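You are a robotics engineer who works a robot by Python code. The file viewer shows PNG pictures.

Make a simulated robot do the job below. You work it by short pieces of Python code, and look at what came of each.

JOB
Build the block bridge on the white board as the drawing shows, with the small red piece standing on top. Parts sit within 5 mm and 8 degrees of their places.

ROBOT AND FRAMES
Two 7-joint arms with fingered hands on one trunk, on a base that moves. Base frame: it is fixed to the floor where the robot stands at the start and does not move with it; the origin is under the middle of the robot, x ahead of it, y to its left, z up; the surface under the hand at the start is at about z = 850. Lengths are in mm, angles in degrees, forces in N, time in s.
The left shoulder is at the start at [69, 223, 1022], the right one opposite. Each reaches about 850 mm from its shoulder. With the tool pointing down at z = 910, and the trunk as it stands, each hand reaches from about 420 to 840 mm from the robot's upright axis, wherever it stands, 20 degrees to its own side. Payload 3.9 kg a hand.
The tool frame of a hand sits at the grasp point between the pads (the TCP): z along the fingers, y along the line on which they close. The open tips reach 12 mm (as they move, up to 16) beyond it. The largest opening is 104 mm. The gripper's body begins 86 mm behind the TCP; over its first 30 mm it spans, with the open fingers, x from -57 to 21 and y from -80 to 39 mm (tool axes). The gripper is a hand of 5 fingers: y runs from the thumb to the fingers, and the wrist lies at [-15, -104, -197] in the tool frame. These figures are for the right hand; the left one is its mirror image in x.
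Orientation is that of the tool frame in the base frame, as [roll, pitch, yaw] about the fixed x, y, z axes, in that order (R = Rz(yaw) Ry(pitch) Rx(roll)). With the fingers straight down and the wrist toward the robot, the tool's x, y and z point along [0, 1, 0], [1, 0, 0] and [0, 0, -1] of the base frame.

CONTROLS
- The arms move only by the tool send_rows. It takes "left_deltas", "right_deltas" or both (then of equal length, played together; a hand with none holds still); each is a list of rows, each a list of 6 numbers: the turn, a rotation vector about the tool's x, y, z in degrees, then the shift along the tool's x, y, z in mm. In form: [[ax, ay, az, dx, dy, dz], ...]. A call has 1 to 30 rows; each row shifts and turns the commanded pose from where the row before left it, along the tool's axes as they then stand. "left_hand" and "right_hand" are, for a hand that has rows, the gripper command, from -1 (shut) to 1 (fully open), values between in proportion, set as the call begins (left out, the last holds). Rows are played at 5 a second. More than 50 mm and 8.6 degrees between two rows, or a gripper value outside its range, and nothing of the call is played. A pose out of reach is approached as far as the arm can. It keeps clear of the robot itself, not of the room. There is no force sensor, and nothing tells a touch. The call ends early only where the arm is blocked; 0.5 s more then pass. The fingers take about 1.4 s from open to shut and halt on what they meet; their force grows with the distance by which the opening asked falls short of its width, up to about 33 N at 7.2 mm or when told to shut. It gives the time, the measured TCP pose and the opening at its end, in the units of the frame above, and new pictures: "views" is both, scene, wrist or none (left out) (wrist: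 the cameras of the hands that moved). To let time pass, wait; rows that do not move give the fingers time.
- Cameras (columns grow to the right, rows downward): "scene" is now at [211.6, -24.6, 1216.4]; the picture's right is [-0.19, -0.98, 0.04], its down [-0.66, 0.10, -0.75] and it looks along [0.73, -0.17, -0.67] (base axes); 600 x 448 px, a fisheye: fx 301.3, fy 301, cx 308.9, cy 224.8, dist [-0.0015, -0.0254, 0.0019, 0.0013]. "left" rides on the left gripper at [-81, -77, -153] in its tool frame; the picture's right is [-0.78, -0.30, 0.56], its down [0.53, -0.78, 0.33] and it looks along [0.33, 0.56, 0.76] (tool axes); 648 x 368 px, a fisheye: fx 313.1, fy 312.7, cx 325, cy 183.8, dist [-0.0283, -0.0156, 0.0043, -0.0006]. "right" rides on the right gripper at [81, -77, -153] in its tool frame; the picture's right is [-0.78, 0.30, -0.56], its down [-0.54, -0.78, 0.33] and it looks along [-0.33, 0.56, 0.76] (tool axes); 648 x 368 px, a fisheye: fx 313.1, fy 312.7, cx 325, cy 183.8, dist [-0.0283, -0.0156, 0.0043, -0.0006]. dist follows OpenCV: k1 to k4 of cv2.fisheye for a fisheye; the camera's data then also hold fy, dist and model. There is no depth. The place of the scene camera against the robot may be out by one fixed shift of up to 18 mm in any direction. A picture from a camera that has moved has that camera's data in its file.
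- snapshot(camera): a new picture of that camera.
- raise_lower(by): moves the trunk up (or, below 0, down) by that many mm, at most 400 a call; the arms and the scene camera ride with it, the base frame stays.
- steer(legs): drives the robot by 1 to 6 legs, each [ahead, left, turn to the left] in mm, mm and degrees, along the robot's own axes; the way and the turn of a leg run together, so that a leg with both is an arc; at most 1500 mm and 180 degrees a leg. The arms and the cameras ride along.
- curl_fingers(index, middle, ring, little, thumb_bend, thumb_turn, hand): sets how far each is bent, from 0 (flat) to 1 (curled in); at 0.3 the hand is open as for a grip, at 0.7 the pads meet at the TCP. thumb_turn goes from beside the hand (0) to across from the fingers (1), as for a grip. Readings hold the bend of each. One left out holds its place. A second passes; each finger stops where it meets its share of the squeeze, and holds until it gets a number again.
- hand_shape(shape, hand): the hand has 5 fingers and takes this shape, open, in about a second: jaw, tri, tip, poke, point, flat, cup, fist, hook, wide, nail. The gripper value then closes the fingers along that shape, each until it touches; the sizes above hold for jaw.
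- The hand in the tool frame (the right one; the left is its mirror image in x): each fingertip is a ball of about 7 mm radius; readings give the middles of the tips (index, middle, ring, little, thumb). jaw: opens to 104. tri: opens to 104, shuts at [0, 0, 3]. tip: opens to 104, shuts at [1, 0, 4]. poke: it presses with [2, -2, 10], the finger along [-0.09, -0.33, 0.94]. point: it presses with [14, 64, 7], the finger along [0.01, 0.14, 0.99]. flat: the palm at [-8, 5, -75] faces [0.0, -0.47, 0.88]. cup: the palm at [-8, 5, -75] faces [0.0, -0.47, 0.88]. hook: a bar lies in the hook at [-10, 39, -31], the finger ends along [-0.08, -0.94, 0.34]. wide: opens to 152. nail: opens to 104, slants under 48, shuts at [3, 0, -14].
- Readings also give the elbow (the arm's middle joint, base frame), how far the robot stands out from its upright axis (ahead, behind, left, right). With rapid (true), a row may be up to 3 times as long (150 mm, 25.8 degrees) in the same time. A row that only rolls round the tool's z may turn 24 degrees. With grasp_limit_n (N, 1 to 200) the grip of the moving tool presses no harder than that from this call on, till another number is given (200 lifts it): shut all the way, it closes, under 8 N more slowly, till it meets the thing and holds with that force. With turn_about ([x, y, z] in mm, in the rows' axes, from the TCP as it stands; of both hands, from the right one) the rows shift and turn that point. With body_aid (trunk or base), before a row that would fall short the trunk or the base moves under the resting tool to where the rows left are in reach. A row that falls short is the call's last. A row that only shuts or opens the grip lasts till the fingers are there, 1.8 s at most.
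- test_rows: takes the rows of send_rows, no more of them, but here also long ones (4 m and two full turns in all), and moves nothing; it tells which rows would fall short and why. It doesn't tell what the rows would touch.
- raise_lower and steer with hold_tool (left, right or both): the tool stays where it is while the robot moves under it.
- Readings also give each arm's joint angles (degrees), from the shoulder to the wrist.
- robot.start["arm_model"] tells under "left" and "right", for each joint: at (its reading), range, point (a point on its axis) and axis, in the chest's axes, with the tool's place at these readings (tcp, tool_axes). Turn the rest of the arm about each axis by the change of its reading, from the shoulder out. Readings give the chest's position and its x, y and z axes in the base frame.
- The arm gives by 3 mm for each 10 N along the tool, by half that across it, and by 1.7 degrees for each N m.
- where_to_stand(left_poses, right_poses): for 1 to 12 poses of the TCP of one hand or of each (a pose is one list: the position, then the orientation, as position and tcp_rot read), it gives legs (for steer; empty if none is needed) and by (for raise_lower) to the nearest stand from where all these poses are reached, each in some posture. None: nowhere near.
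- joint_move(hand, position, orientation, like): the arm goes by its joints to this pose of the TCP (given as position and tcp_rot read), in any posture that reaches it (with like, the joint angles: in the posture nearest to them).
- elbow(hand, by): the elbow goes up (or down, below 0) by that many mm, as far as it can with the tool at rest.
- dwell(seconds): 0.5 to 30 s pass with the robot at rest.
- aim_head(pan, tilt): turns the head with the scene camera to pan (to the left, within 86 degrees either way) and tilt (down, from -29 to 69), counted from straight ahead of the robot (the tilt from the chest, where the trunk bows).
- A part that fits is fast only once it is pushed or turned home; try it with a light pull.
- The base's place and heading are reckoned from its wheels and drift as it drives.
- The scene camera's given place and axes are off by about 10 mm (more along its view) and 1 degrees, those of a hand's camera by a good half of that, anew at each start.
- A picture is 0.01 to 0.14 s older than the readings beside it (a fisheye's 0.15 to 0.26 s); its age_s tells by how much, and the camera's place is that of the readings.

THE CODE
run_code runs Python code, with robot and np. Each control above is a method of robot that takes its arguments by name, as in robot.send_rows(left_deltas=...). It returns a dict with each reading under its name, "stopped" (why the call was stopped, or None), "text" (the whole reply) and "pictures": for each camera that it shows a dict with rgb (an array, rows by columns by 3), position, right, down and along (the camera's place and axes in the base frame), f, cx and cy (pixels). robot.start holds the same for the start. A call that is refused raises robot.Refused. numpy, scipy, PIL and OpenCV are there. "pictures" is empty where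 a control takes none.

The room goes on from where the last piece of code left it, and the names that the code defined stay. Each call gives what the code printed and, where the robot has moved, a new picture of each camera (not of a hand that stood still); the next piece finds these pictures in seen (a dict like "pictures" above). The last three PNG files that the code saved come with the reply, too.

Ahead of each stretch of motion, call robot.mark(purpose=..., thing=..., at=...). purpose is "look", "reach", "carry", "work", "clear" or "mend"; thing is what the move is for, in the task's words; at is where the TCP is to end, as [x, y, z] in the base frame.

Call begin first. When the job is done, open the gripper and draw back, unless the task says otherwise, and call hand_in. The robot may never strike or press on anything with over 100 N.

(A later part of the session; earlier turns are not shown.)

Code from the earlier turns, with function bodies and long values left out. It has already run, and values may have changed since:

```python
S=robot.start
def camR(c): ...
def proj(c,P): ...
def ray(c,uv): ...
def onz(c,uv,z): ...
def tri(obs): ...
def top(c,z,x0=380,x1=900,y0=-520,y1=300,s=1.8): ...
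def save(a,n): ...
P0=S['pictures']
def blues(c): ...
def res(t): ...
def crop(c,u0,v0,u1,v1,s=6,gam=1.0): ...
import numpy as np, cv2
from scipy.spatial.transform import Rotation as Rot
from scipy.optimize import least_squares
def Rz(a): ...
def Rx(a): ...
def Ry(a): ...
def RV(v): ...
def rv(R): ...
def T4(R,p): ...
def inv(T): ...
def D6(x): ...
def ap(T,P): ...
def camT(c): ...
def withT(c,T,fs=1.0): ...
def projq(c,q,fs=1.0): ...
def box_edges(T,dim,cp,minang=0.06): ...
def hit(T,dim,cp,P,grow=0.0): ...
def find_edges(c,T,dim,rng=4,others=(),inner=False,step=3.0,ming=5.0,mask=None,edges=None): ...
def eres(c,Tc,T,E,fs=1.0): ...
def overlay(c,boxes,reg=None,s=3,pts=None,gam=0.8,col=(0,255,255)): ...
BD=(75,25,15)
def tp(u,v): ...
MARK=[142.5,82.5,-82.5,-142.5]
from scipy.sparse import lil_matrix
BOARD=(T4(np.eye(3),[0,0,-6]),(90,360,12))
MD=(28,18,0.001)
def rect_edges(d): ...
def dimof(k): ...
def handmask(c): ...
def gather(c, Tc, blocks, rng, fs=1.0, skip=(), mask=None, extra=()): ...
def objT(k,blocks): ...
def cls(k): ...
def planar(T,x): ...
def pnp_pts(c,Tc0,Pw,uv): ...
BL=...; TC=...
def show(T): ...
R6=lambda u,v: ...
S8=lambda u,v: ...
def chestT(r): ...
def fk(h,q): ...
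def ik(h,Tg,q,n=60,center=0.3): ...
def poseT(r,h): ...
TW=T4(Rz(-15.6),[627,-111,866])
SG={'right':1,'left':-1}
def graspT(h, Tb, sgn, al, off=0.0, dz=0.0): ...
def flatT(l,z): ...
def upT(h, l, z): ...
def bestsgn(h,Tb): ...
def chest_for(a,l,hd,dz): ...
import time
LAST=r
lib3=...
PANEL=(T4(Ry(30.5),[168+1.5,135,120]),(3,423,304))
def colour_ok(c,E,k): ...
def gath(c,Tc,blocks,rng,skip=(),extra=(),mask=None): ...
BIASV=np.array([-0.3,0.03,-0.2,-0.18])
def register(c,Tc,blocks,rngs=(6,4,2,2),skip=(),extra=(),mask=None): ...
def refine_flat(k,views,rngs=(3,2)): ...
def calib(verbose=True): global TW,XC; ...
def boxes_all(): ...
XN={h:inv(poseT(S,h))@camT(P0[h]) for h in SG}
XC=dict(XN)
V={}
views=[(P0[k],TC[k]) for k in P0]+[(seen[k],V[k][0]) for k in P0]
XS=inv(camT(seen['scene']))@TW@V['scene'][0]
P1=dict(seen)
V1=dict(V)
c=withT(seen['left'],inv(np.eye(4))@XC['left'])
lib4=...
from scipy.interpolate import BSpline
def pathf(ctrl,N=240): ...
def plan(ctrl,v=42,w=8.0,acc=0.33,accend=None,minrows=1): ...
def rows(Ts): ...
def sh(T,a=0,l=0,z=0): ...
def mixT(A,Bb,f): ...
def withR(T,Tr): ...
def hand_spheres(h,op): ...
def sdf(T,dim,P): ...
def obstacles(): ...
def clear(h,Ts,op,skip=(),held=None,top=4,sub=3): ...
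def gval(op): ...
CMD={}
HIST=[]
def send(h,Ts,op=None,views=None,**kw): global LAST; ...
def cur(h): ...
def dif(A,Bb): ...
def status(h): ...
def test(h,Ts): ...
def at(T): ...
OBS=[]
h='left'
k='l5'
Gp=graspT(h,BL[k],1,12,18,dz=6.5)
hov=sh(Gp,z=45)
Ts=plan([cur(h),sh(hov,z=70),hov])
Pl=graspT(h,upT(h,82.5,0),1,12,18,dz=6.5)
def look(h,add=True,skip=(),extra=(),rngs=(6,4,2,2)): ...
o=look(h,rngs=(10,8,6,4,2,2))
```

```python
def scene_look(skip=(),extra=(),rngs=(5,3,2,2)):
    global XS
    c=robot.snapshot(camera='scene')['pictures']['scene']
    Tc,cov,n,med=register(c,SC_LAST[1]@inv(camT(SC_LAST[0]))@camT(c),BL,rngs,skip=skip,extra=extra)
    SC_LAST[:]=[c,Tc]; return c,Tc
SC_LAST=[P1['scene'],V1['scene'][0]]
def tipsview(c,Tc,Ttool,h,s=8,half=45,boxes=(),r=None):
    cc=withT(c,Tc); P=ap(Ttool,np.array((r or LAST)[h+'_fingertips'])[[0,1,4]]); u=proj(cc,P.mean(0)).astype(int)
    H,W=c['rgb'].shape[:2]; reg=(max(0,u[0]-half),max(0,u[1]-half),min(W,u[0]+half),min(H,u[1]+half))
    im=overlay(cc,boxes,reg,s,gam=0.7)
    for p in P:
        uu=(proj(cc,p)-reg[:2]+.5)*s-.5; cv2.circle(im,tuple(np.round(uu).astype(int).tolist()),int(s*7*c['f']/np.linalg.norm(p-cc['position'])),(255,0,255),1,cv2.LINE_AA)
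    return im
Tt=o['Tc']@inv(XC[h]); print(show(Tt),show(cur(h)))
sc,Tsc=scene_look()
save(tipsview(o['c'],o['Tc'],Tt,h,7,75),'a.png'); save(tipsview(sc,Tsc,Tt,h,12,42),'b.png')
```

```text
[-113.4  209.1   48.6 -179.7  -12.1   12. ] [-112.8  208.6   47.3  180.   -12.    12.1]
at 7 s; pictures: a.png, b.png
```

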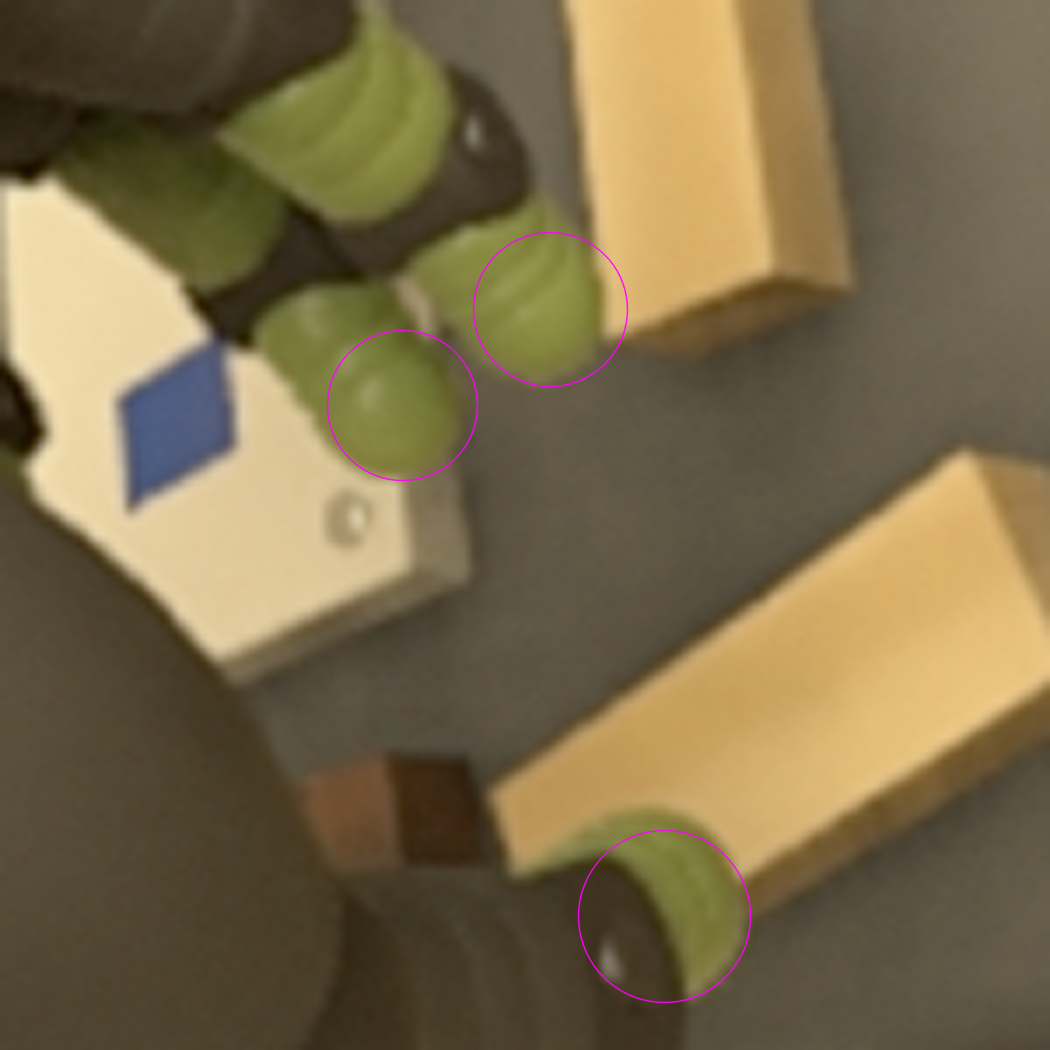

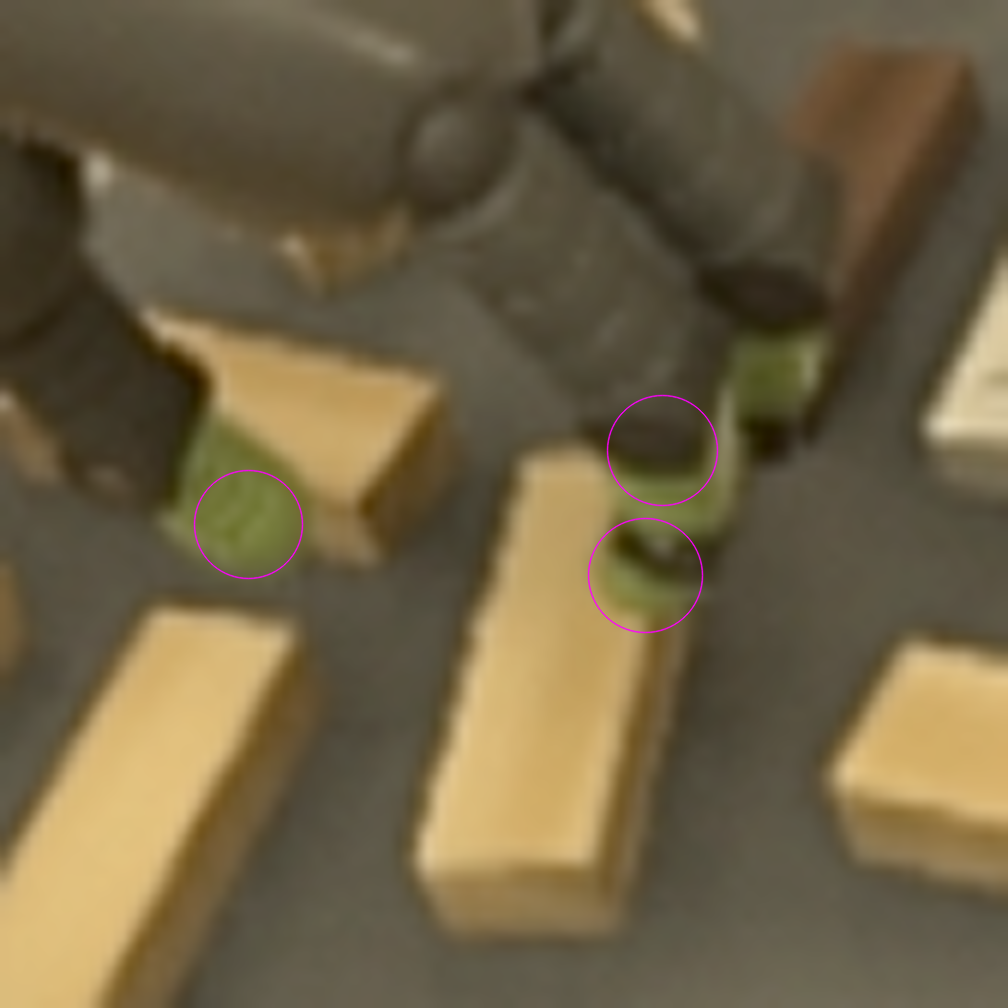

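```python
def corr(h,Tvis,T):
    C=cur(h); return T4(C[:3,:3]@Tvis[:3,:3].T@T[:3,:3],T[:3,3]+C[:3,3]-Tvis[:3,3])
def grip(h,N=8):
    global LAST
    LAST=robot.send_rows(**{h+'_deltas':[[0]*6],h+'_hand':-1},grasp_limit_n=N); return LAST
Gp=graspT(h,BL[k],1,12,18,dz=7.5)@T4(np.eye(3),[0,0.5,0])
g=corr(h,Tt,Gp)
Ts=plan([cur(h),sh(g,z=22),g],v=20,acc=0.5)
print(len(Ts))
send(h,Ts); status(h)
o1=look(h)
print('at grasp',dif(Gp,o1['Tc']@inv(XC[h])))
grip(h); status(h)
o2=look(h,add=False)
save(overlay(withT(o2['c'],o2['Tc']),boxes_all(),(200,120,460,340),5),'a.png')
```

```text
6
t 8.4 read-cmd [-0.21 -0.93 -0.25 -0.15  0.09  0.27] open 40.3 q [83.0, 42.1, -56.5, 97.5, 96.6, -77.2, -47.0] elbow [-410.  448.   92.] chest [73.9, -0.1, 1033.4]
  tips [[-8.8, 26.9, 4.5], [8.7, 26.9, 3.9], [0.2, -28.5, 3.6]]
reg left n 502 med 0.15 sd [0.03 0.03 0.03 0.14 0.12 0.1 ] tool vis-read [ 0.12  1.24  2.89  0.09 -0.06 -0.05] cam-tcp read [-0.24  0.92  0.56]
at grasp [ 0.25  0.2   1.65 -0.27  0.04  0.15]
t 9.8 read-cmd [-0.08 -0.68 -0.15 -0.15  0.09  0.27] open 22.6 q [83.0, 42.1, -56.5, 97.5, 96.6, -77.2, -47.0] elbow [-410.  448.   92.] chest [74.0, 0.0, 1033.4]
  tips [[-9.0, 16.7, 3.3], [8.6, 16.4, 4.9], [-0.3, -20.3, 2.4]]
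reg left n 458 med 0.20 sd [0.04 0.04 0.04 0.17 0.15 0.13] tool vis-read [-0.24  0.5   1.7   0.11 -0.1  -0.05] cam-tcp read [-0.29  0.88  0.47]
at 10 s; pictures: scene, left, a.png
```

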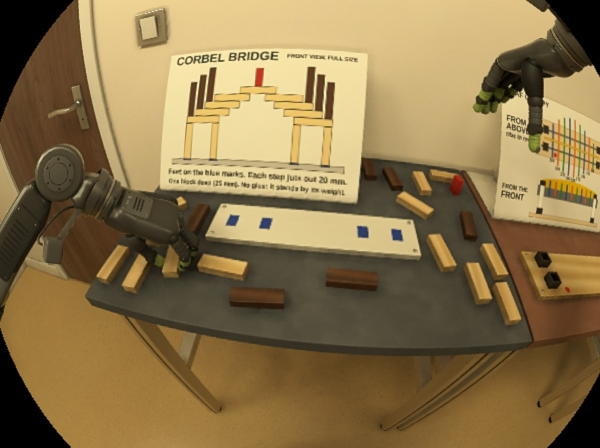

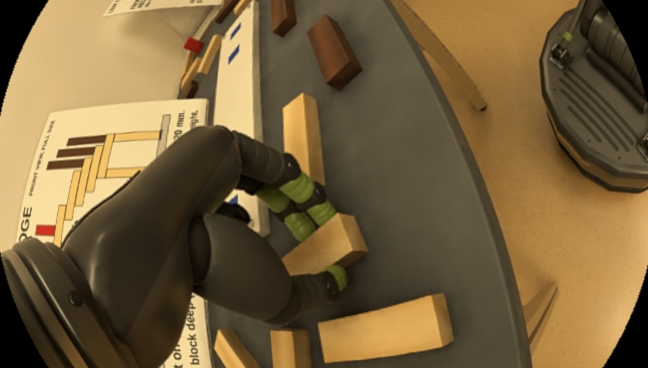

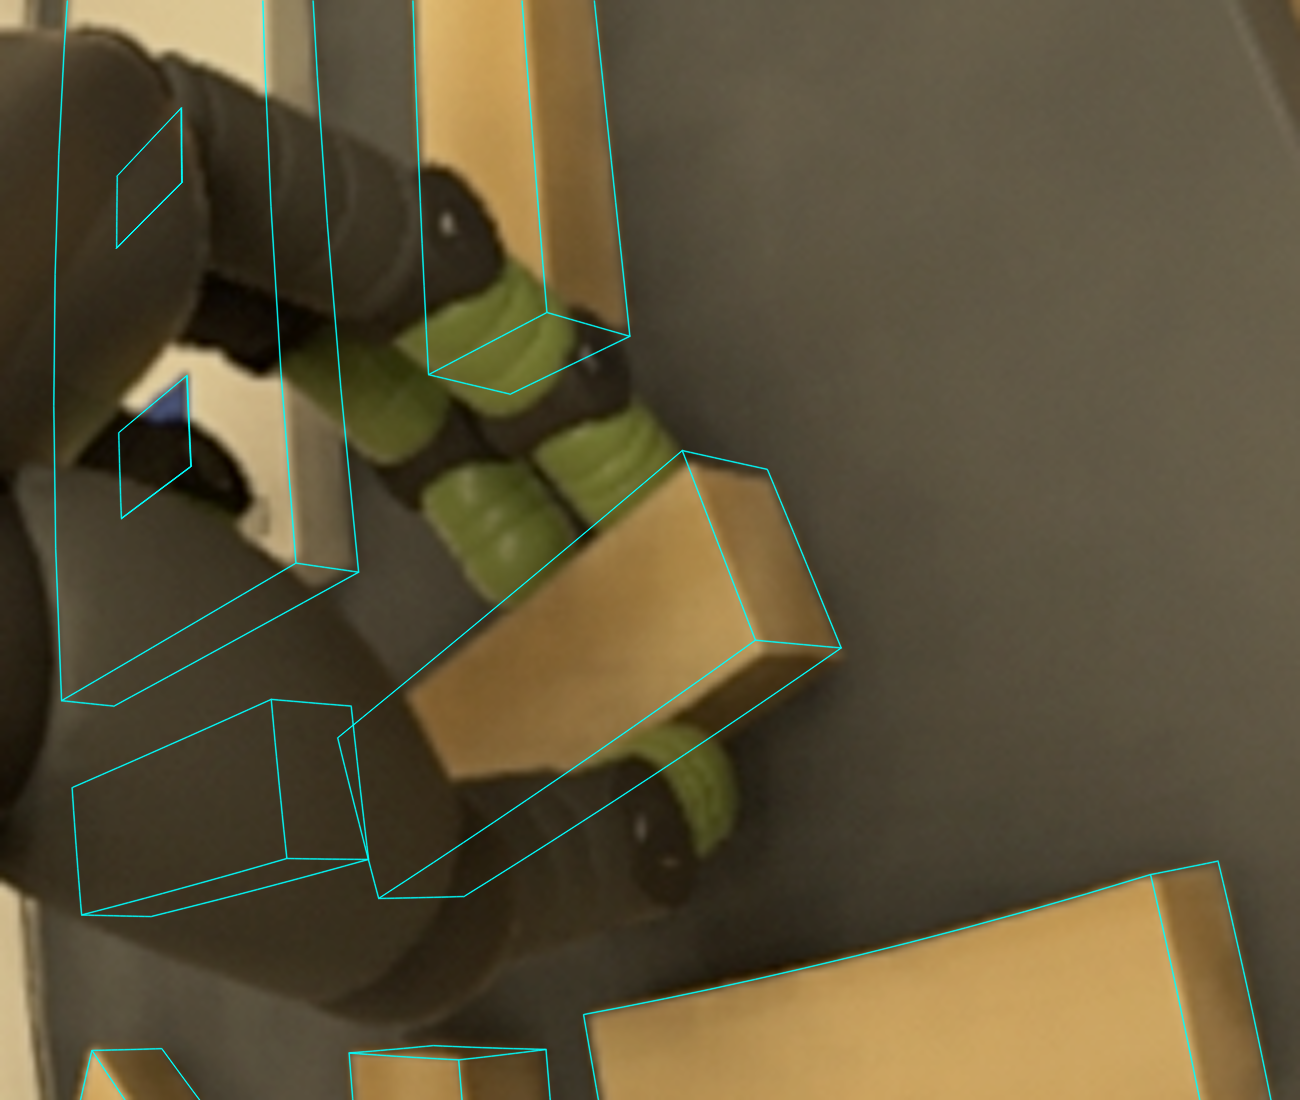

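```python
HM={}
m=np.zeros((368,648),np.uint8)
poly=np.array([(0,235),(62,228),(130,165),(190,122),(228,118),(262,132),(300,148),(322,175),(338,195),(336,215),(312,226),(305,243),(283,238),(262,232),(290,272),(335,265),(354,280),(352,302),(335,315),(290,335),(255,330),(205,300),(185,305),(180,368),(0,368)],np.int32)
cv2.fillPoly(m,[poly],1); HM['left']=m>0; HM['right']=(m>0)[:,::-1].copy(); HM['right']=np.roll(HM['right'],2,1)
def cmask(c,cam): return handmask(c)|HM[cam] if cam in HM else handmask(c)
IM=[(k,P0[k],TC[k]) for k in P0]+[(k,P1[k],V1[k][0]) for k in P0]+[('left',o['c'],o['Tc']),('left',o1['c'],o1['Tc']),('scene',sc,Tsc)]
def gba(IM,free_fs=True,iters=2):
    bk=list(BL); bl=dict(BL); Tcs=[t for _,_,t in IM]; n=len(IM); cams=['left','right','scene']
    for it in range(iters):
        Gs=[gath(c,T,bl,2,mask=cmask(c,k)) for (k,c,_),T in zip(IM,Tcs)]
        items=[(i,ob,E) for i,G in enumerate(Gs) for ob,E in G.items()]
        o0=6*n+3*len(bk); NP=o0+8+1+3
        def un(x): return [Tcs[i]@D6(x[6*i:6*i+6]) for i in range(n)],{k:sh(planar(bl[k],x[6*n+3*j:6*n+3*j+3]),z=x[o0+8]) for j,k in enumerate(bk)}
        def f(x):
            tc,b=un(x);out=[]
            for i,ob,E in items:
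                k,c,_=IM[i];T=objT(ob,b);d=np.linalg.norm(ap(T,E[:,:3])-tc[i][:3,3],axis=1)
                out.append(eres(c,tc[i],T,E,1+x[o0+9+cams.index(k)]/100*free_fs)+x[o0+cls(ob)]+x[o0+4+cls(ob)]*c['f']/d)
            return np.concatenate(out+[x*0.02])
        M=sum(len(E) for _,_,E in items); sp=lil_matrix((M+NP,NP),dtype=int); p=0
        for i,ob,E in items:
            s=slice(p,p+len(E));p+=len(E);sp[s,6*i:6*i+6]=1;sp[s,o0:]=1
            if ob in bk: j=bk.index(ob);sp[s,6*n+3*j:6*n+3*j+3]=1
        for j in range(NP): sp[M+j,j]=1
        from scipy.optimize._numdiff import approx_derivative,group_columns
        gr=group_columns(sp)
        r=least_squares(f,np.zeros(NP),jac=lambda x:approx_derivative(f,x,method='2-point',abs_step=1e-4,sparsity=(sp,gr)).toarray(),loss='cauchy',f_scale=0.3,max_nfev=15)
        tc,b=un(r.x); sd=np.sqrt(np.diag(np.linalg.inv(r.jac.T@r.jac)))*0.4
        print('px',r.x[o0:o0+4],'mm',r.x[o0+4:o0+8],'dz',r.x[o0+8].round(2),'fs%',r.x[o0+9:],'sd',sd[o0:],'med',np.median(np.abs(r.fun)).round(3))
        if it<iters-1 and not free_fs: Tcs,bl=tc,{k:sh(T,z=-r.x[o0+8]) for k,T in b.items()}
    return tc,b,r.x[o0:]
t0=time.time()
ra=gba(IM,True,1); rb=gba(IM,False,2); print(time.time()-t0)
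for i in range(len(IM)): print(IM[i][0],dif(IM[i][2],ra[0][i]),dif(IM[i][2],rb[0][i]))
```

```text
px [-0.51  0.01  0.04 -0.22] mm [ 0.26  0.02 -0.41  0.02] dz -0.11 fs% [-0.28 -0.01  0.04] sd [0.27 0.2  0.06 0.03 0.44 0.31 0.09 0.04 0.1  0.14 0.2  0.22] med 0.105
px [-0.55  0.01  0.05 -0.21] mm [ 0.33  0.02 -0.43  0.  ] dz -0.13 fs% [0. 0. 0.] sd [ 0.26  0.2   0.06  0.03  0.43  0.31  0.09  0.04  0.1  20.   20.   20.  ] med 0.106
px [-0.58  0.02  0.05 -0.21] mm [ 0.37  0.01 -0.43  0.  ] dz -0.13 fs% [0. 0. 0.] sd [ 0.26  0.2   0.06  0.03  0.43  0.31  0.09  0.04  0.1  20.   20.   20.  ] med 0.106
33.29238200187683
scene [ 0.11 -1.29  0.18  0.08  0.02  0.09] [ 0.34 -0.97  0.16  0.06  0.04  0.07]
right [ 0.24 -0.47 -0.59  0.06  0.    0.04] [ 0.29 -0.36 -0.45  0.05  0.02  0.03]
left [ 1.2  -1.34 -1.03  0.2   0.06  0.13] [ 0.77 -0.66  0.47  0.06  0.1   0.04]
scene [ 0.18 -1.08  0.19  0.08  0.03  0.08] [ 0.38 -0.83  0.14  0.06  0.05  0.06]
right [ 0.4  -0.59 -0.6   0.08  0.02  0.03] [ 0.51 -0.46 -0.46  0.07  0.05  0.02]
left [ 0.81 -1.66 -1.06  0.25  0.02  0.13] [ 0.52 -1.04  0.43  0.1   0.08  0.06]
left [ 0.29 -0.58  0.5   0.08  0.15  0.09] [-0.16  0.1   0.72  0.02  0.1   0.04]
left [ 0.09 -0.43  0.3   0.07  0.13  0.11] [-0.29  0.16  0.4   0.01  0.06  0.05]
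scene [ 0.14 -0.89  0.15  0.07  0.03  0.07] [ 0.33 -0.76  0.09  0.06  0.04  0.06]
at 10 s; pictures: none, as the robot has not moved
```

```python
BIASV=np.array([-0.33,0.03,-0.3,-0.21])
BL={k:sh(T,z=-4.5-T[2,3]) if k!='red' else sh(T,z=8-T[2,3]) for k,T in rb[1].items()}
for ob,i in zip(OBS,[4,1,5,2,6,7]): ob['Tc']=rb[0][i]
print([ (ob['h'],IM[i][0]) for ob,i in zip(OBS,[4,1,5,2,6,7])])
SC_LAST[1]=rb[0][8]
lib5=r'''
def occl(cp,Pw,sph):
    ok=np.ones(len(Pw),bool)
    for P,r in sph:
        d=Pw-cp;L=np.linalg.norm(d,axis=1);d=d/L[:,None];t=(P-cp)@d.T
        D2=((P-cp)**2).sum(1)[:,None]-t**2
        ok&=~((D2<(r[:,None]+1.0)**2)&(t<L[None]-2)&(t>r[:,None])).any(0)
    return ok
def spheres(h,Tt,op,own=False):
    nm,P,r=hand_spheres(h,op);keep=np.array([not(own and n in('cam','wrist')) for n in nm]);return ap(Tt,P[keep]),r[keep]
def fit_block(k,T0,views,sig=(3,3,3,3,3,3),rngs=(5,3,2,2),inner=True,Tp=None):
    # views: (c,Tc,spheres); 6-dof fit with a prior about Tp (block axes: deg, mm)
    T=T0.copy();Tp=T0 if Tp is None else Tp;oth=[(v,dimof(j)) for j,v in BL.items() if j!=k]+[BOARD,PANEL];sig=np.array(sig,float)
    for rng in rngs:
        Es=[]
        for c,Tc,sph in views:
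            E=find_edges(withT(c,Tc),T,dimof(k),rng,oth,inner=inner and rng<=3,step=2.5,ming=4)
            E=colour_ok(c,E,k)
            if len(E): E=E[occl(Tc[:3,3],ap(T,E[:,:3]),sph)]
            if len(E)>2: Es.append((c,Tc,E))
        def f(x):
            Tn=T@D6(x);d=inv(Tp)@Tn
            return np.concatenate([(eres(c,Tc,Tn,E)+BIASV[cls(k)]*E[:,8])*(0.6+0.4*E[:,8]) for c,Tc,E in Es]+[np.r_[rv(d[:3,:3]),d[:3,3]]/sig*0.4])
        fsx=1.0 if rng>3 else 0.4
        def loss(z):
            o=np.array([np.log1p(z),1/(1+z),-1/(1+z)**2]);o[0,-6:]=z[-6:];o[1,-6:]=1;o[2,-6:]=0;return o
        r=least_squares(f,np.zeros(6),loss=loss,f_scale=fsx);T=T@D6(r.x)
    sd=np.sqrt(np.diag(np.linalg.inv(r.jac.T@r.jac)))*0.5
    return T,dict(n=[len(E) for _,_,E in Es],med=round(float(np.median(np.abs(r.fun[:-6]))) if Es else 9,2),sd=sd.round(2)),Es
def closeup(c,Tc,T,k,half=70,s=5,Es=(),more=()):
    cc=withT(c,Tc);u=proj(cc,T[:3,3]).astype(int);H,W=c['rgb'].shape[:2]
    u=np.clip(u,half,[W-half,H-half]);pts=[p for c2,_,E in Es if c2 is c for p in E[:,3:5]]
    return overlay(cc,[(T,dimof(k))]+list(more),(u[0]-half,u[1]-half,u[0]+half,u[1]+half),s,pts=pts,gam=0.7)
def look(h,add=True,skip=(),extra=(),rngs=(6,4,2,2),quiet=False):
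    c=robot.snapshot(camera=h)['pictures'][h]
    Tt=mixT(camT(c)@inv(XN[h]),poseT(LAST,h),.5)
    Tg=inv(TW)@Tt@XC[h]
    Tc,cov,n,med=register(c,Tg,BL,rngs,skip=skip,extra=extra,mask=cmask(c,h))
    if not quiet: print('reg',h,'n',n,'med %.2f'%med,'sd',np.sqrt(np.diag(cov)),'vis-read',dif(inv(TW)@Tt,Tc@inv(XC[h])),'vis-cmd',dif(cur(h),Tc@inv(XC[h])))
    o=dict(h=h,Tt=Tt,Tc=Tc,cov=cov,c=c,cmd=CMD[h].copy(),r=LAST)
    if add: OBS.append(o)
    return o
'''
exec(lib5)
```

```text
[('right', 'right'), ('right', 'right'), ('left', 'left'), ('left', 'left'), ('left', 'left'), ('left', 'left')]
at 10 s; pictures: none, as the robot has not moved
```

```python
calib()
o2=look(h,add=False,skip=[k]); Tt=o2['Tc']@inv(XC[h])
Tb,info,Es=fit_block(k,BL[k],[(o2['c'],o2['Tc'],spheres(h,Tt,25,True))],sig=(2,1,3,2,3,0.7))
print(info,dif(BL[k],Tb)); Gh=inv(Tt)@Tb; print('in hand',show(Gh))
save(closeup(o2['c'],o2['Tc'],Tb,k,70,7,Es),'a.png')
tgt=upT(h,82.5,0); Pl=tgt@inv(Gh); print(show(Pl))
C=cur(h); hv=sh(Pl,z=15)
Ts=plan([C,sh(C,z=45),sh(mixT(C,Pl,.55),z=75),sh(Pl,z=55),hv])
print(len(Ts),clear(h,Ts[2:],25,skip=[k],held=(Gh,BD),top=6),test(h,Ts))
def follow(h,Ts):
    q=np.array(LAST[h+'_joint angles']);ch=inv(TW)@chestT(LAST)
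    for T in Ts: q,e,m,ps=ik(h,inv(ch)@T,q,8,0.05)
    return q.round(),round(e,1),ap(ch,ps[3]).round(),ap(ch,ps[5]).round()
print(follow(h,Ts))
```

```text
TW [ 627.8 -109.1  863.7    0.     0.   -15.7] sd [1.37 1.03 2.51 0.32] 
 L [-0.08 -0.18  0.77  3.69 -1.09  3.76] [0.22 0.11 0.23 1.71 1.23 2.08] 
 R [ 0.25  0.95 -0.24 -6.72 -2.42 -5.06] [0.21 0.15 0.25 1.85 1.77 2.67] rms 0.76
reg left n 431 med 0.14 sd [0.03 0.03 0.03 0.14 0.12 0.11] vis-read [-0.52  0.    0.72  0.02  0.02 -0.02] vis-cmd [-0.85 -0.3   0.8  -0.06  0.09  0.19]
Traceback (most recent call last):
  File "code18", line 4, in <module>
    Tb,info,Es=fit_block(k,BL[k],[(o2['c'],o2['Tc'],spheres(h,Tt,25,True))],sig=(2,1,3,2,3,0.7))
               ~~~~~~~~~^^^^^^^^^^^^^^^^^^^^^^^^^^^^^^^^^^^^^^^^^^^^^^^^^^^^^^^^^^^^^^^^^^^^^^^^
ValueError: too many values to unpack (expected 2)
at 10 s; pictures: none, as the robot has not moved
```

```python
Tb,info,Es=fit_block(k,BL[k],[(o2['c'],o2['Tc'],[spheres(h,Tt,25,True)])],sig=(2,1,3,2,3,0.7))
print(info,dif(BL[k],Tb)); Gh=inv(Tt)@Tb; print('in hand',show(Gh))
save(closeup(o2['c'],o2['Tc'],Tb,k,70,7,Es),'a.png')
tgt=upT(h,82.5,0); Pl=tgt@inv(Gh); print(show(Pl))
C=cur(h); hv=sh(Pl,z=15)
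Ts=plan([C,sh(C,z=45),sh(mixT(C,Pl,.55),z=75),sh(Pl,z=55),hv])
print(len(Ts),clear(h,Ts[2:],25,skip=[k],held=(Gh,BD),top=6),test(h,Ts))
def follow(h,Ts):
    q=np.array(LAST[h+'_joint angles']);ch=inv(TW)@chestT(LAST)
    for T in Ts: q,e,m,ps=ik(h,inv(ch)@T,q,8,0.05)
    return q.round(),round(e,1),ap(ch,ps[3]).round(),ap(ch,ps[5]).round()
print(follow(h,Ts))
```

```text
{'n': [71], 'med': 0.11, 'sd': array([0.81, 0.54, 0.39, 0.48, 0.54, 0.81])} [ 0.42  1.78 -0.36  0.48 -1.54  0.82]
in hand [ 16.4  -2.8  11.  179.4  10.2 179.4]
[  2.5  90.5  55.6 176.7  79.8  87.2]
20 [(14.9, 'd1', 'held', np.float64(0.0)), (15.0, 'board', 'held', np.float64(1.0)), (19.9, 'l6', 'idx', np.float64(0.0)), (22.3, 'table', 'held', np.float64(0.0)), (23.8, 'l2', 'held', np.float64(0.0)), (27.7, 'board', 'lit', np.float64(1.0))] every row is in reach
(array([ 70.,  28., -51.,  82., 110., -37.,  34.]), np.float64(0.0), array([-380.,  388.,   16.]), array([-104.,  286.,   90.]))
at 10 s; pictures: scene, a.png
```

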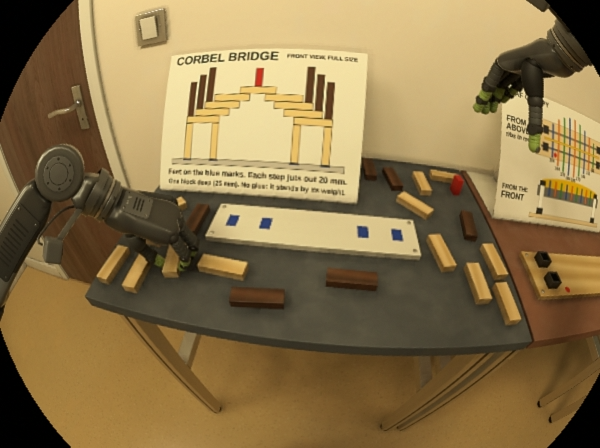

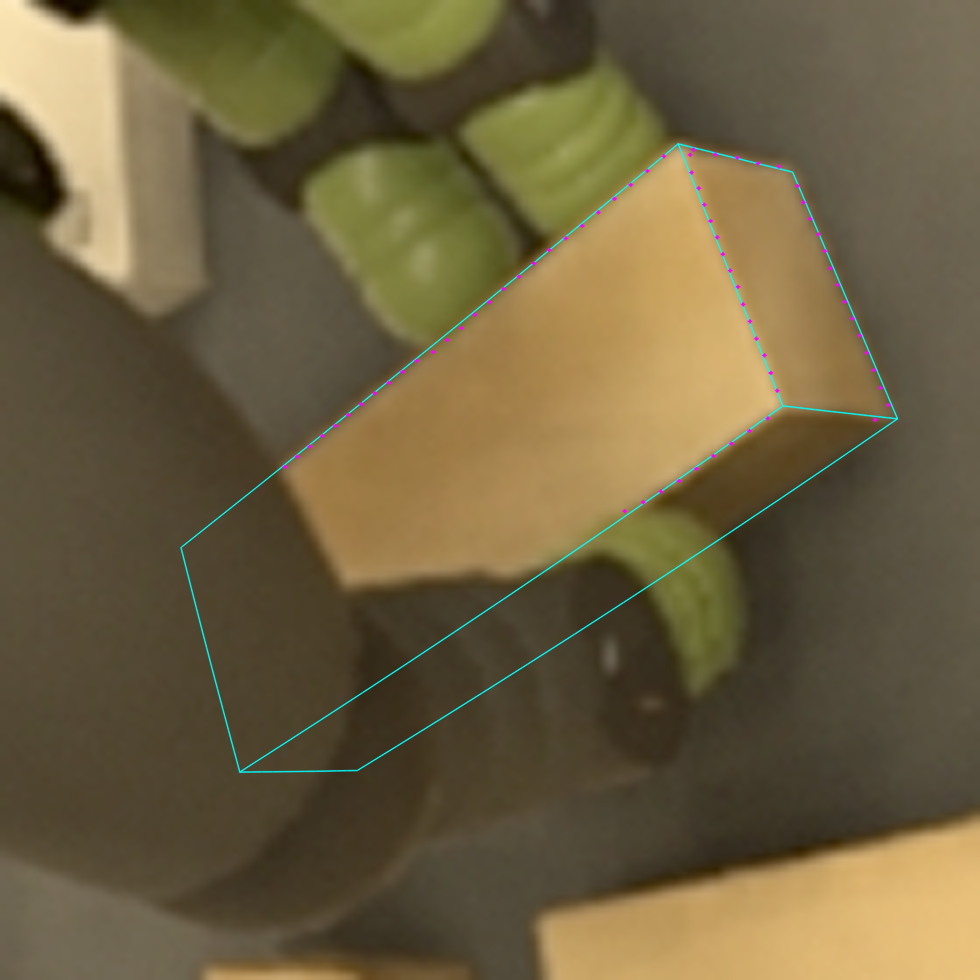

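```python
hv=sh(Pl,z=30)
Ts=plan([C,sh(C,z=45),sh(mixT(C,Pl,.55),z=75),sh(Pl,z=65),hv])
robot.mark(purpose="carry",thing="light block as the left inner leg",at=at(Pl))
send(h,Ts); status(h)
def other_look(h2,skip=()):
    c=robot.snapshot(camera=h2)['pictures'][h2]
    Tc,cov,n,med=register(c,inv(TW)@camT(c)@inv(XN[h2])@XC[h2],BL,(5,3,2,2),skip=skip,mask=cmask(c,h2))
    return c,Tc
def held_look(h,k,Gh,other=True,sig=(3,3,3,2,2,2),rngs=(6,4,2,2),add=True,pic=True):
    o=look(h,skip=[k],add=add,extra=[(inv(TW)@poseT(LAST,h)@Gh,np.array(dimof(k))+4)]); Tt=o['Tc']@inv(XC[h]); T0=Tt@Gh
    BL[k]=T0
    sp=spheres(h,Tt,25); vs=[(o['c'],o['Tc'],[spheres(h,Tt,25,True)])]
    c,Tc=scene_look(skip=[k]); vs.append((c,Tc,[sp]))
    if other:
        h2='left' if h=='right' else 'right'; c,Tc=other_look(h2,[k]); vs.append((c,Tc,[sp,spheres(h2,Tc@inv(XC[h2]),LAST[h2+'_opening'],True)]))
    Tb,info,Es=fit_block(k,T0,vs,sig,rngs); BL[k]=Tb
    print('held',info,'moved in hand',dif(T0,Tb))
    if pic:
        ims=[closeup(vs[0][0],vs[0][1],Tb,k,70,4,Es)]+[closeup(c,Tc,Tb,k,40,7,Es) for c,Tc,_ in vs[1:]]
        save(np.concatenate(ims,1),'held.png')
    return o,Tt,Tb
o,Tt,Tb=held_look(h,k,Gh); print('block vs target',dif(tgt,Tb)); calib()
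```

```text
t 13.9 read-cmd [-1.7  -0.75  1.08 -0.14 -0.24  0.17] open 21.9 q [73.6, 31.2, -54.5, 84.7, 112.4, -34.4, 36.0] elbow [-378.  401.   32.] chest [75.8, -1.4, 1030.0]
  tips [[-7.9, 15.5, 4.2], [9.6, 14.3, 4.4], [-0.3, -20.3, 2.4]]
reg left n 326 med 0.11 sd [0.04 0.04 0.03 0.29 0.21 0.16] vis-read [ 0.08 -0.03  6.84  0.4   0.11 -0.53] vis-cmd [-2.17  0.09  7.74  0.26 -0.1  -0.47]
held {'n': [86, 56, 66], 'med': 0.23, 'sd': array([0.69, 0.26, 0.22, 0.12, 0.1 , 0.12])} moved in hand [ 0.77  0.25  0.62 -1.88 -0.16 -0.06]
block vs target [-1.44  0.44 38.32 -1.61 -0.26 -0.53]
TW [ 628.  -110.2  860.2    0.     0.   -15.4] sd [0.98 0.9  0.97 0.11] 
 L [-0.35 -0.28  0.62  6.88 -2.83  5.57] [0.07 0.08 0.1  0.69 0.7  1.19] 
 R [ 0.43  0.85 -0.49 -6.69 -0.99 -1.09] [0.13 0.11 0.13 1.17 1.23 1.49] rms 1.04
at 14 s; pictures: scene, left, held.png
```

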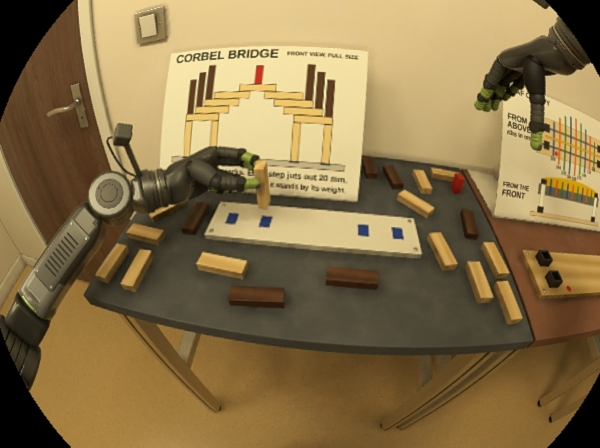

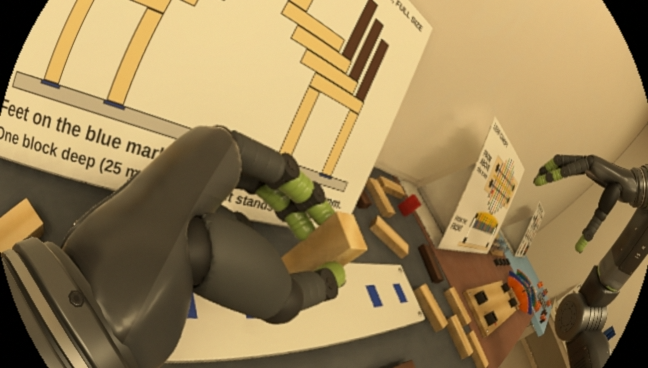

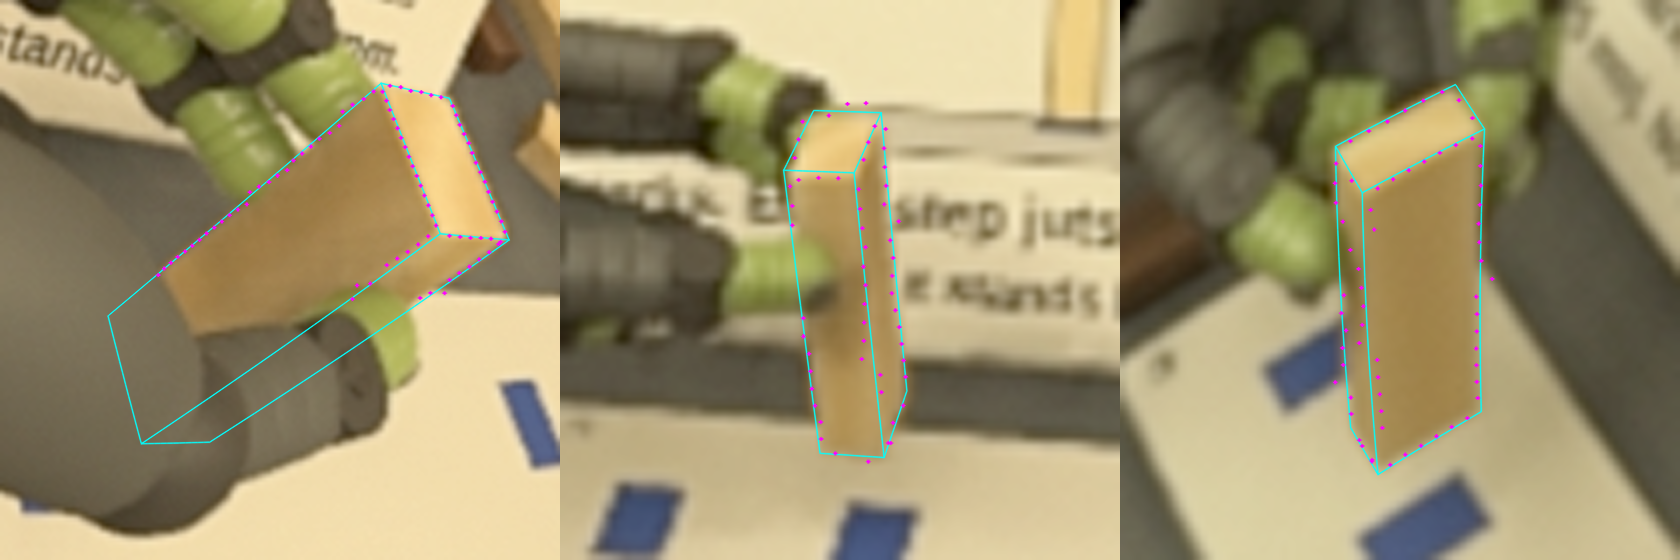

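```python
Gh=XC[h]@inv(o['Tc'])@Tb
o,Tt,Tb=held_look(h,k,Gh,add=False); Gh=inv(Tt)@Tb
print('in hand',show(Gh),'tips in block frame\n',ap(inv(Gh),np.array(LAST[h+'_fingertips'])[[0,1,4]]))
print('block vs target',dif(tgt,Tb))
for ob in OBS: print(ob['h'],dif(inv(TW)@ob['Tt'],ob['Tc']@inv(XC[ob['h']])), dif(inv(TW)@ob['cmd'],ob['Tc']@inv(XC[ob['h']])) if 'cmd' in ob else '')
Pl=tgt@inv(Gh); g=corr(h,Tt,Pl); print(show(Pl),clear(h,[Tt,Pl],25,skip=[k]))
print(follow(h,plan([cur(h),g])))
```

```text
reg left n 326 med 0.11 sd [0.04 0.04 0.03 0.29 0.21 0.16] vis-read [-0.63  1.87  1.54  0.33 -0.2  -0.15] vis-cmd [-2.88  2.    2.44  0.19 -0.41 -0.09]
held {'n': [88, 56, 66], 'med': 0.23, 'sd': array([0.67, 0.26, 0.22, 0.12, 0.1 , 0.12])} moved in hand [ 0.01  0.03  0.02 -0.02 -0.01  0.08]
in hand [ 13.6  -1.4  13.2 179.4  12.  179.2] tips in block frame
 [[ 23.1   16.53   4.5 ]
 [  5.93  15.52   7.95]
 [ 15.58 -19.2    7.56]]
block vs target [-1.43  0.47 38.34 -1.63 -0.27 -0.45]
right [-0.08  0.19  0.09  0.02 -0.07  0.01] 
right [ 0.12  0.27 -0.43 -0.1   0.04  0.01] 
left [-2.35 -0.9  -2.49  0.05 -0.22  0.15] 
left [-1.07 -0.07 -2.19  0.1  -0.22  0.13] 
left [ 0.45 -1.29 -0.8   0.03  0.13 -0.11] [-0.16 -0.76 -0.05  0.16  0.15  0.02]
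left [ 0.5   0.04  1.34 -0.04  0.07 -0.01] [ 0.04 -0.48  1.37 -0.12  0.15  0.18]
left [-0.63  1.86  1.54  0.33 -0.2  -0.15] [-2.88  2.    2.45  0.19 -0.41 -0.09]
[  1.1  92.6  53.5 176.5  77.9  87. ] [(12.4, 'board', 'lit', np.float64(1.0)), (14.7, 'd1', 'body', np.float64(1.0)), (24.4, 'table', 'lit', np.float64(1.0)), (24.5, 'l2', 'wrist', np.float64(1.0))]
(array([ 70.,  30., -54.,  82., 111., -35.,  32.]), np.float64(0.0), array([-379.,  395.,   18.]), array([-103.,  286.,   76.]))
at 14 s; pictures: held.png
```

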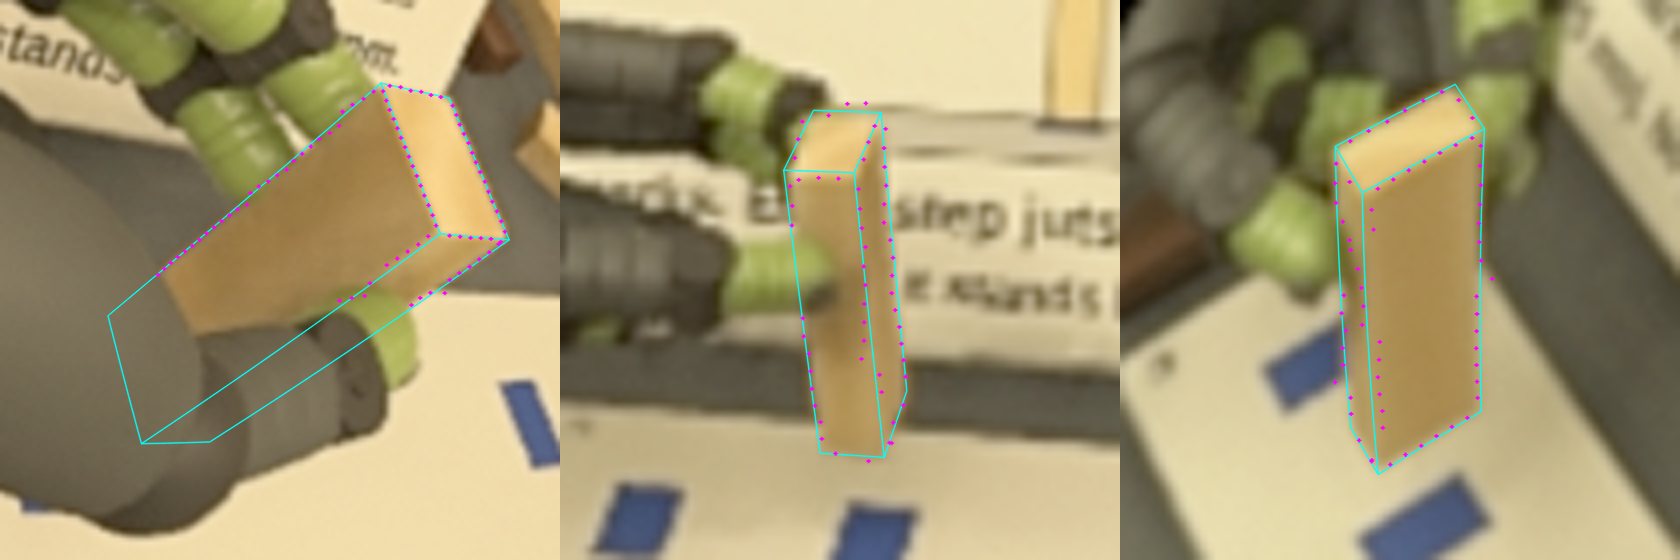

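```python
sc2,Tsc2=SC_LAST; rc,Trc=other_look('right',[k])
ims=[tipsview(o['c'],o['Tc'],Tt,h,5,56),tipsview(sc2,Tsc2,Tt,h,10,28),tipsview(rc,Trc,Tt,h,10,28)]
save(np.concatenate(ims,1),'a.png')
ob=OBS[4]; T_=ob['Tc']@inv(XC[h])
ims=[tipsview(ob['c'],ob['Tc'],T_,h,5,72,r=ob['r']),tipsview(sc,Tsc,T_,h,12,30,r=ob['r'])]
save(np.concatenate(ims,1),'b.png')
```

```text
at 14 s; pictures: a.png, b.png
```

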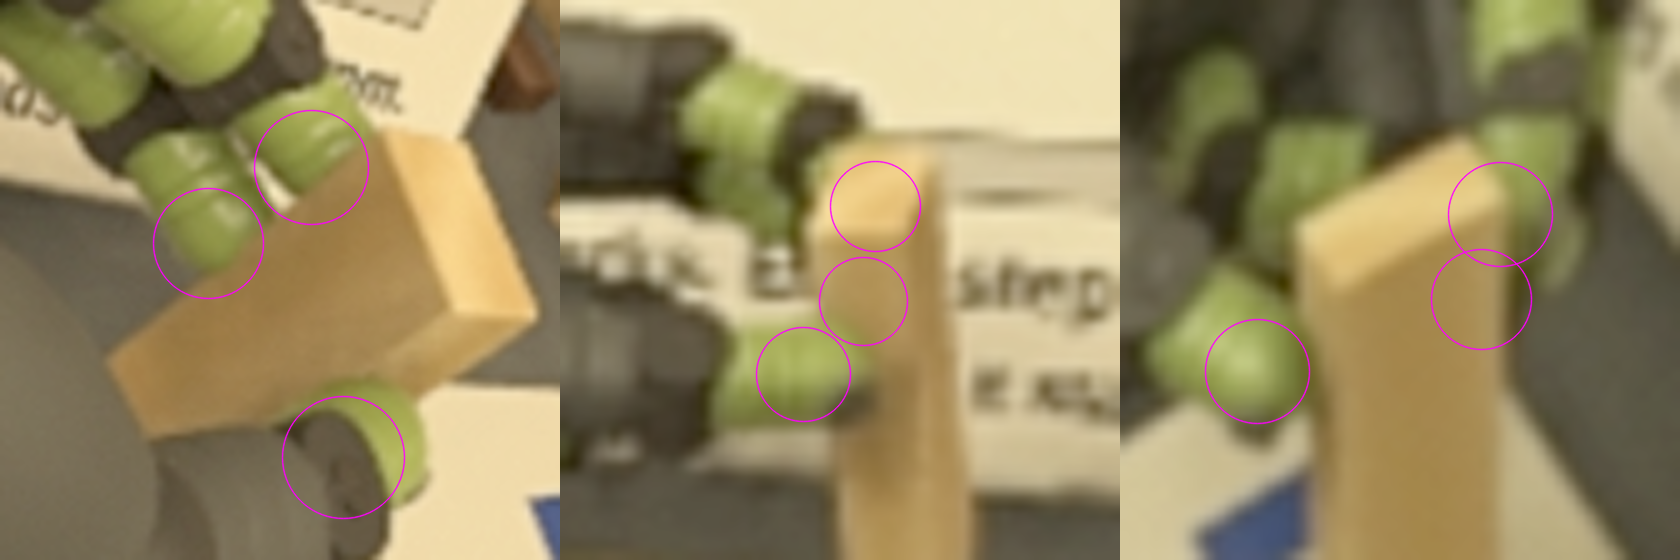

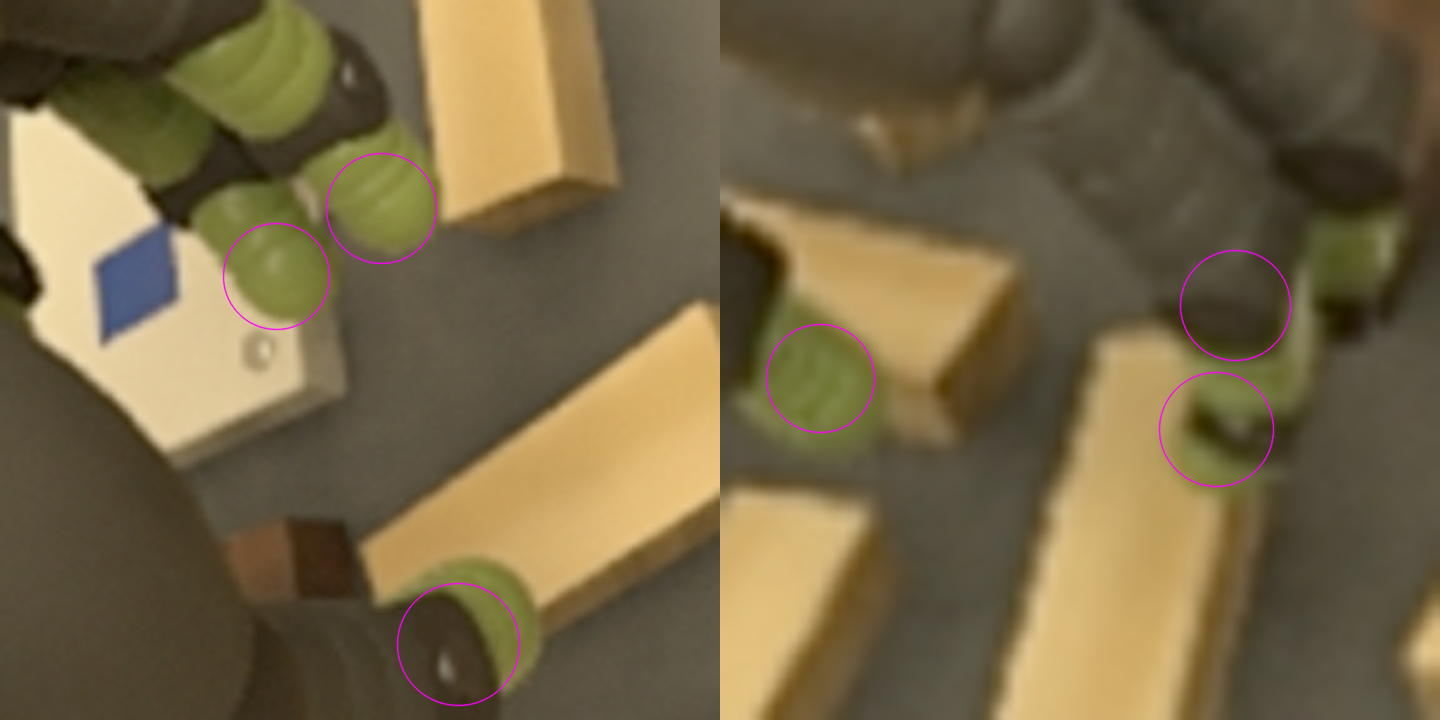

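```python
g3=sh(g,z=3)
Ts=plan([cur(h),sh(g3,z=15),g3],v=15,acc=0.5); print(len(Ts))
send(h,Ts); status(h)
o,Tt,Tb=held_look(h,k,Gh,add=True); Gh=inv(Tt)@Tb
def bottom(Tb,k):
    d=np.array(dimof(k))/2; C=ap(Tb,np.array([(x,y,z) for x in(-1,1) for y in(-1,1) for z in(-1,1)])*d); C=C[np.argsort(C[:,2])][:4]; return C.mean(0).round(2),C[:,2].round(2)
print('block vs target',dif(tgt,Tb),bottom(Tb,k))
```

```text
6
t 15.4 read-cmd [-0.98  1.8   1.93  0.24 -0.18  0.36] open 21.7 q [71.7, 31.0, -56.1, 83.6, 112.3, -33.3, 32.7] elbow [-379.  401.   26.] chest [75.6, -1.4, 1029.8]
  tips [[-8.2, 16.1, 3.6], [9.1, 16.0, 3.9], [-1.2, -20.1, 2.9]]
reg left n 310 med 0.16 sd [0.04 0.05 0.04 0.36 0.22 0.17] vis-read [ 0.05  0.83 -3.24 -0.1  -0.11  0.11] vis-cmd [-0.99  1.73 -1.41  0.06 -0.3   0.32]
held {'n': [87, 49, 56], 'med': 0.22, 'sd': array([0.68, 0.3 , 0.25, 0.13, 0.12, 0.15])} moved in hand [-0.15  0.42  0.75 -0.32  0.06  0.4 ]
block vs target [ 1.78  0.11 -0.07 -0.45  0.17  0.81] (array([ 1.68, 82.31, -0.07]), array([-0.17, -0.09, -0.05,  0.02]))
at 15 s; pictures: scene, left, held.png
```

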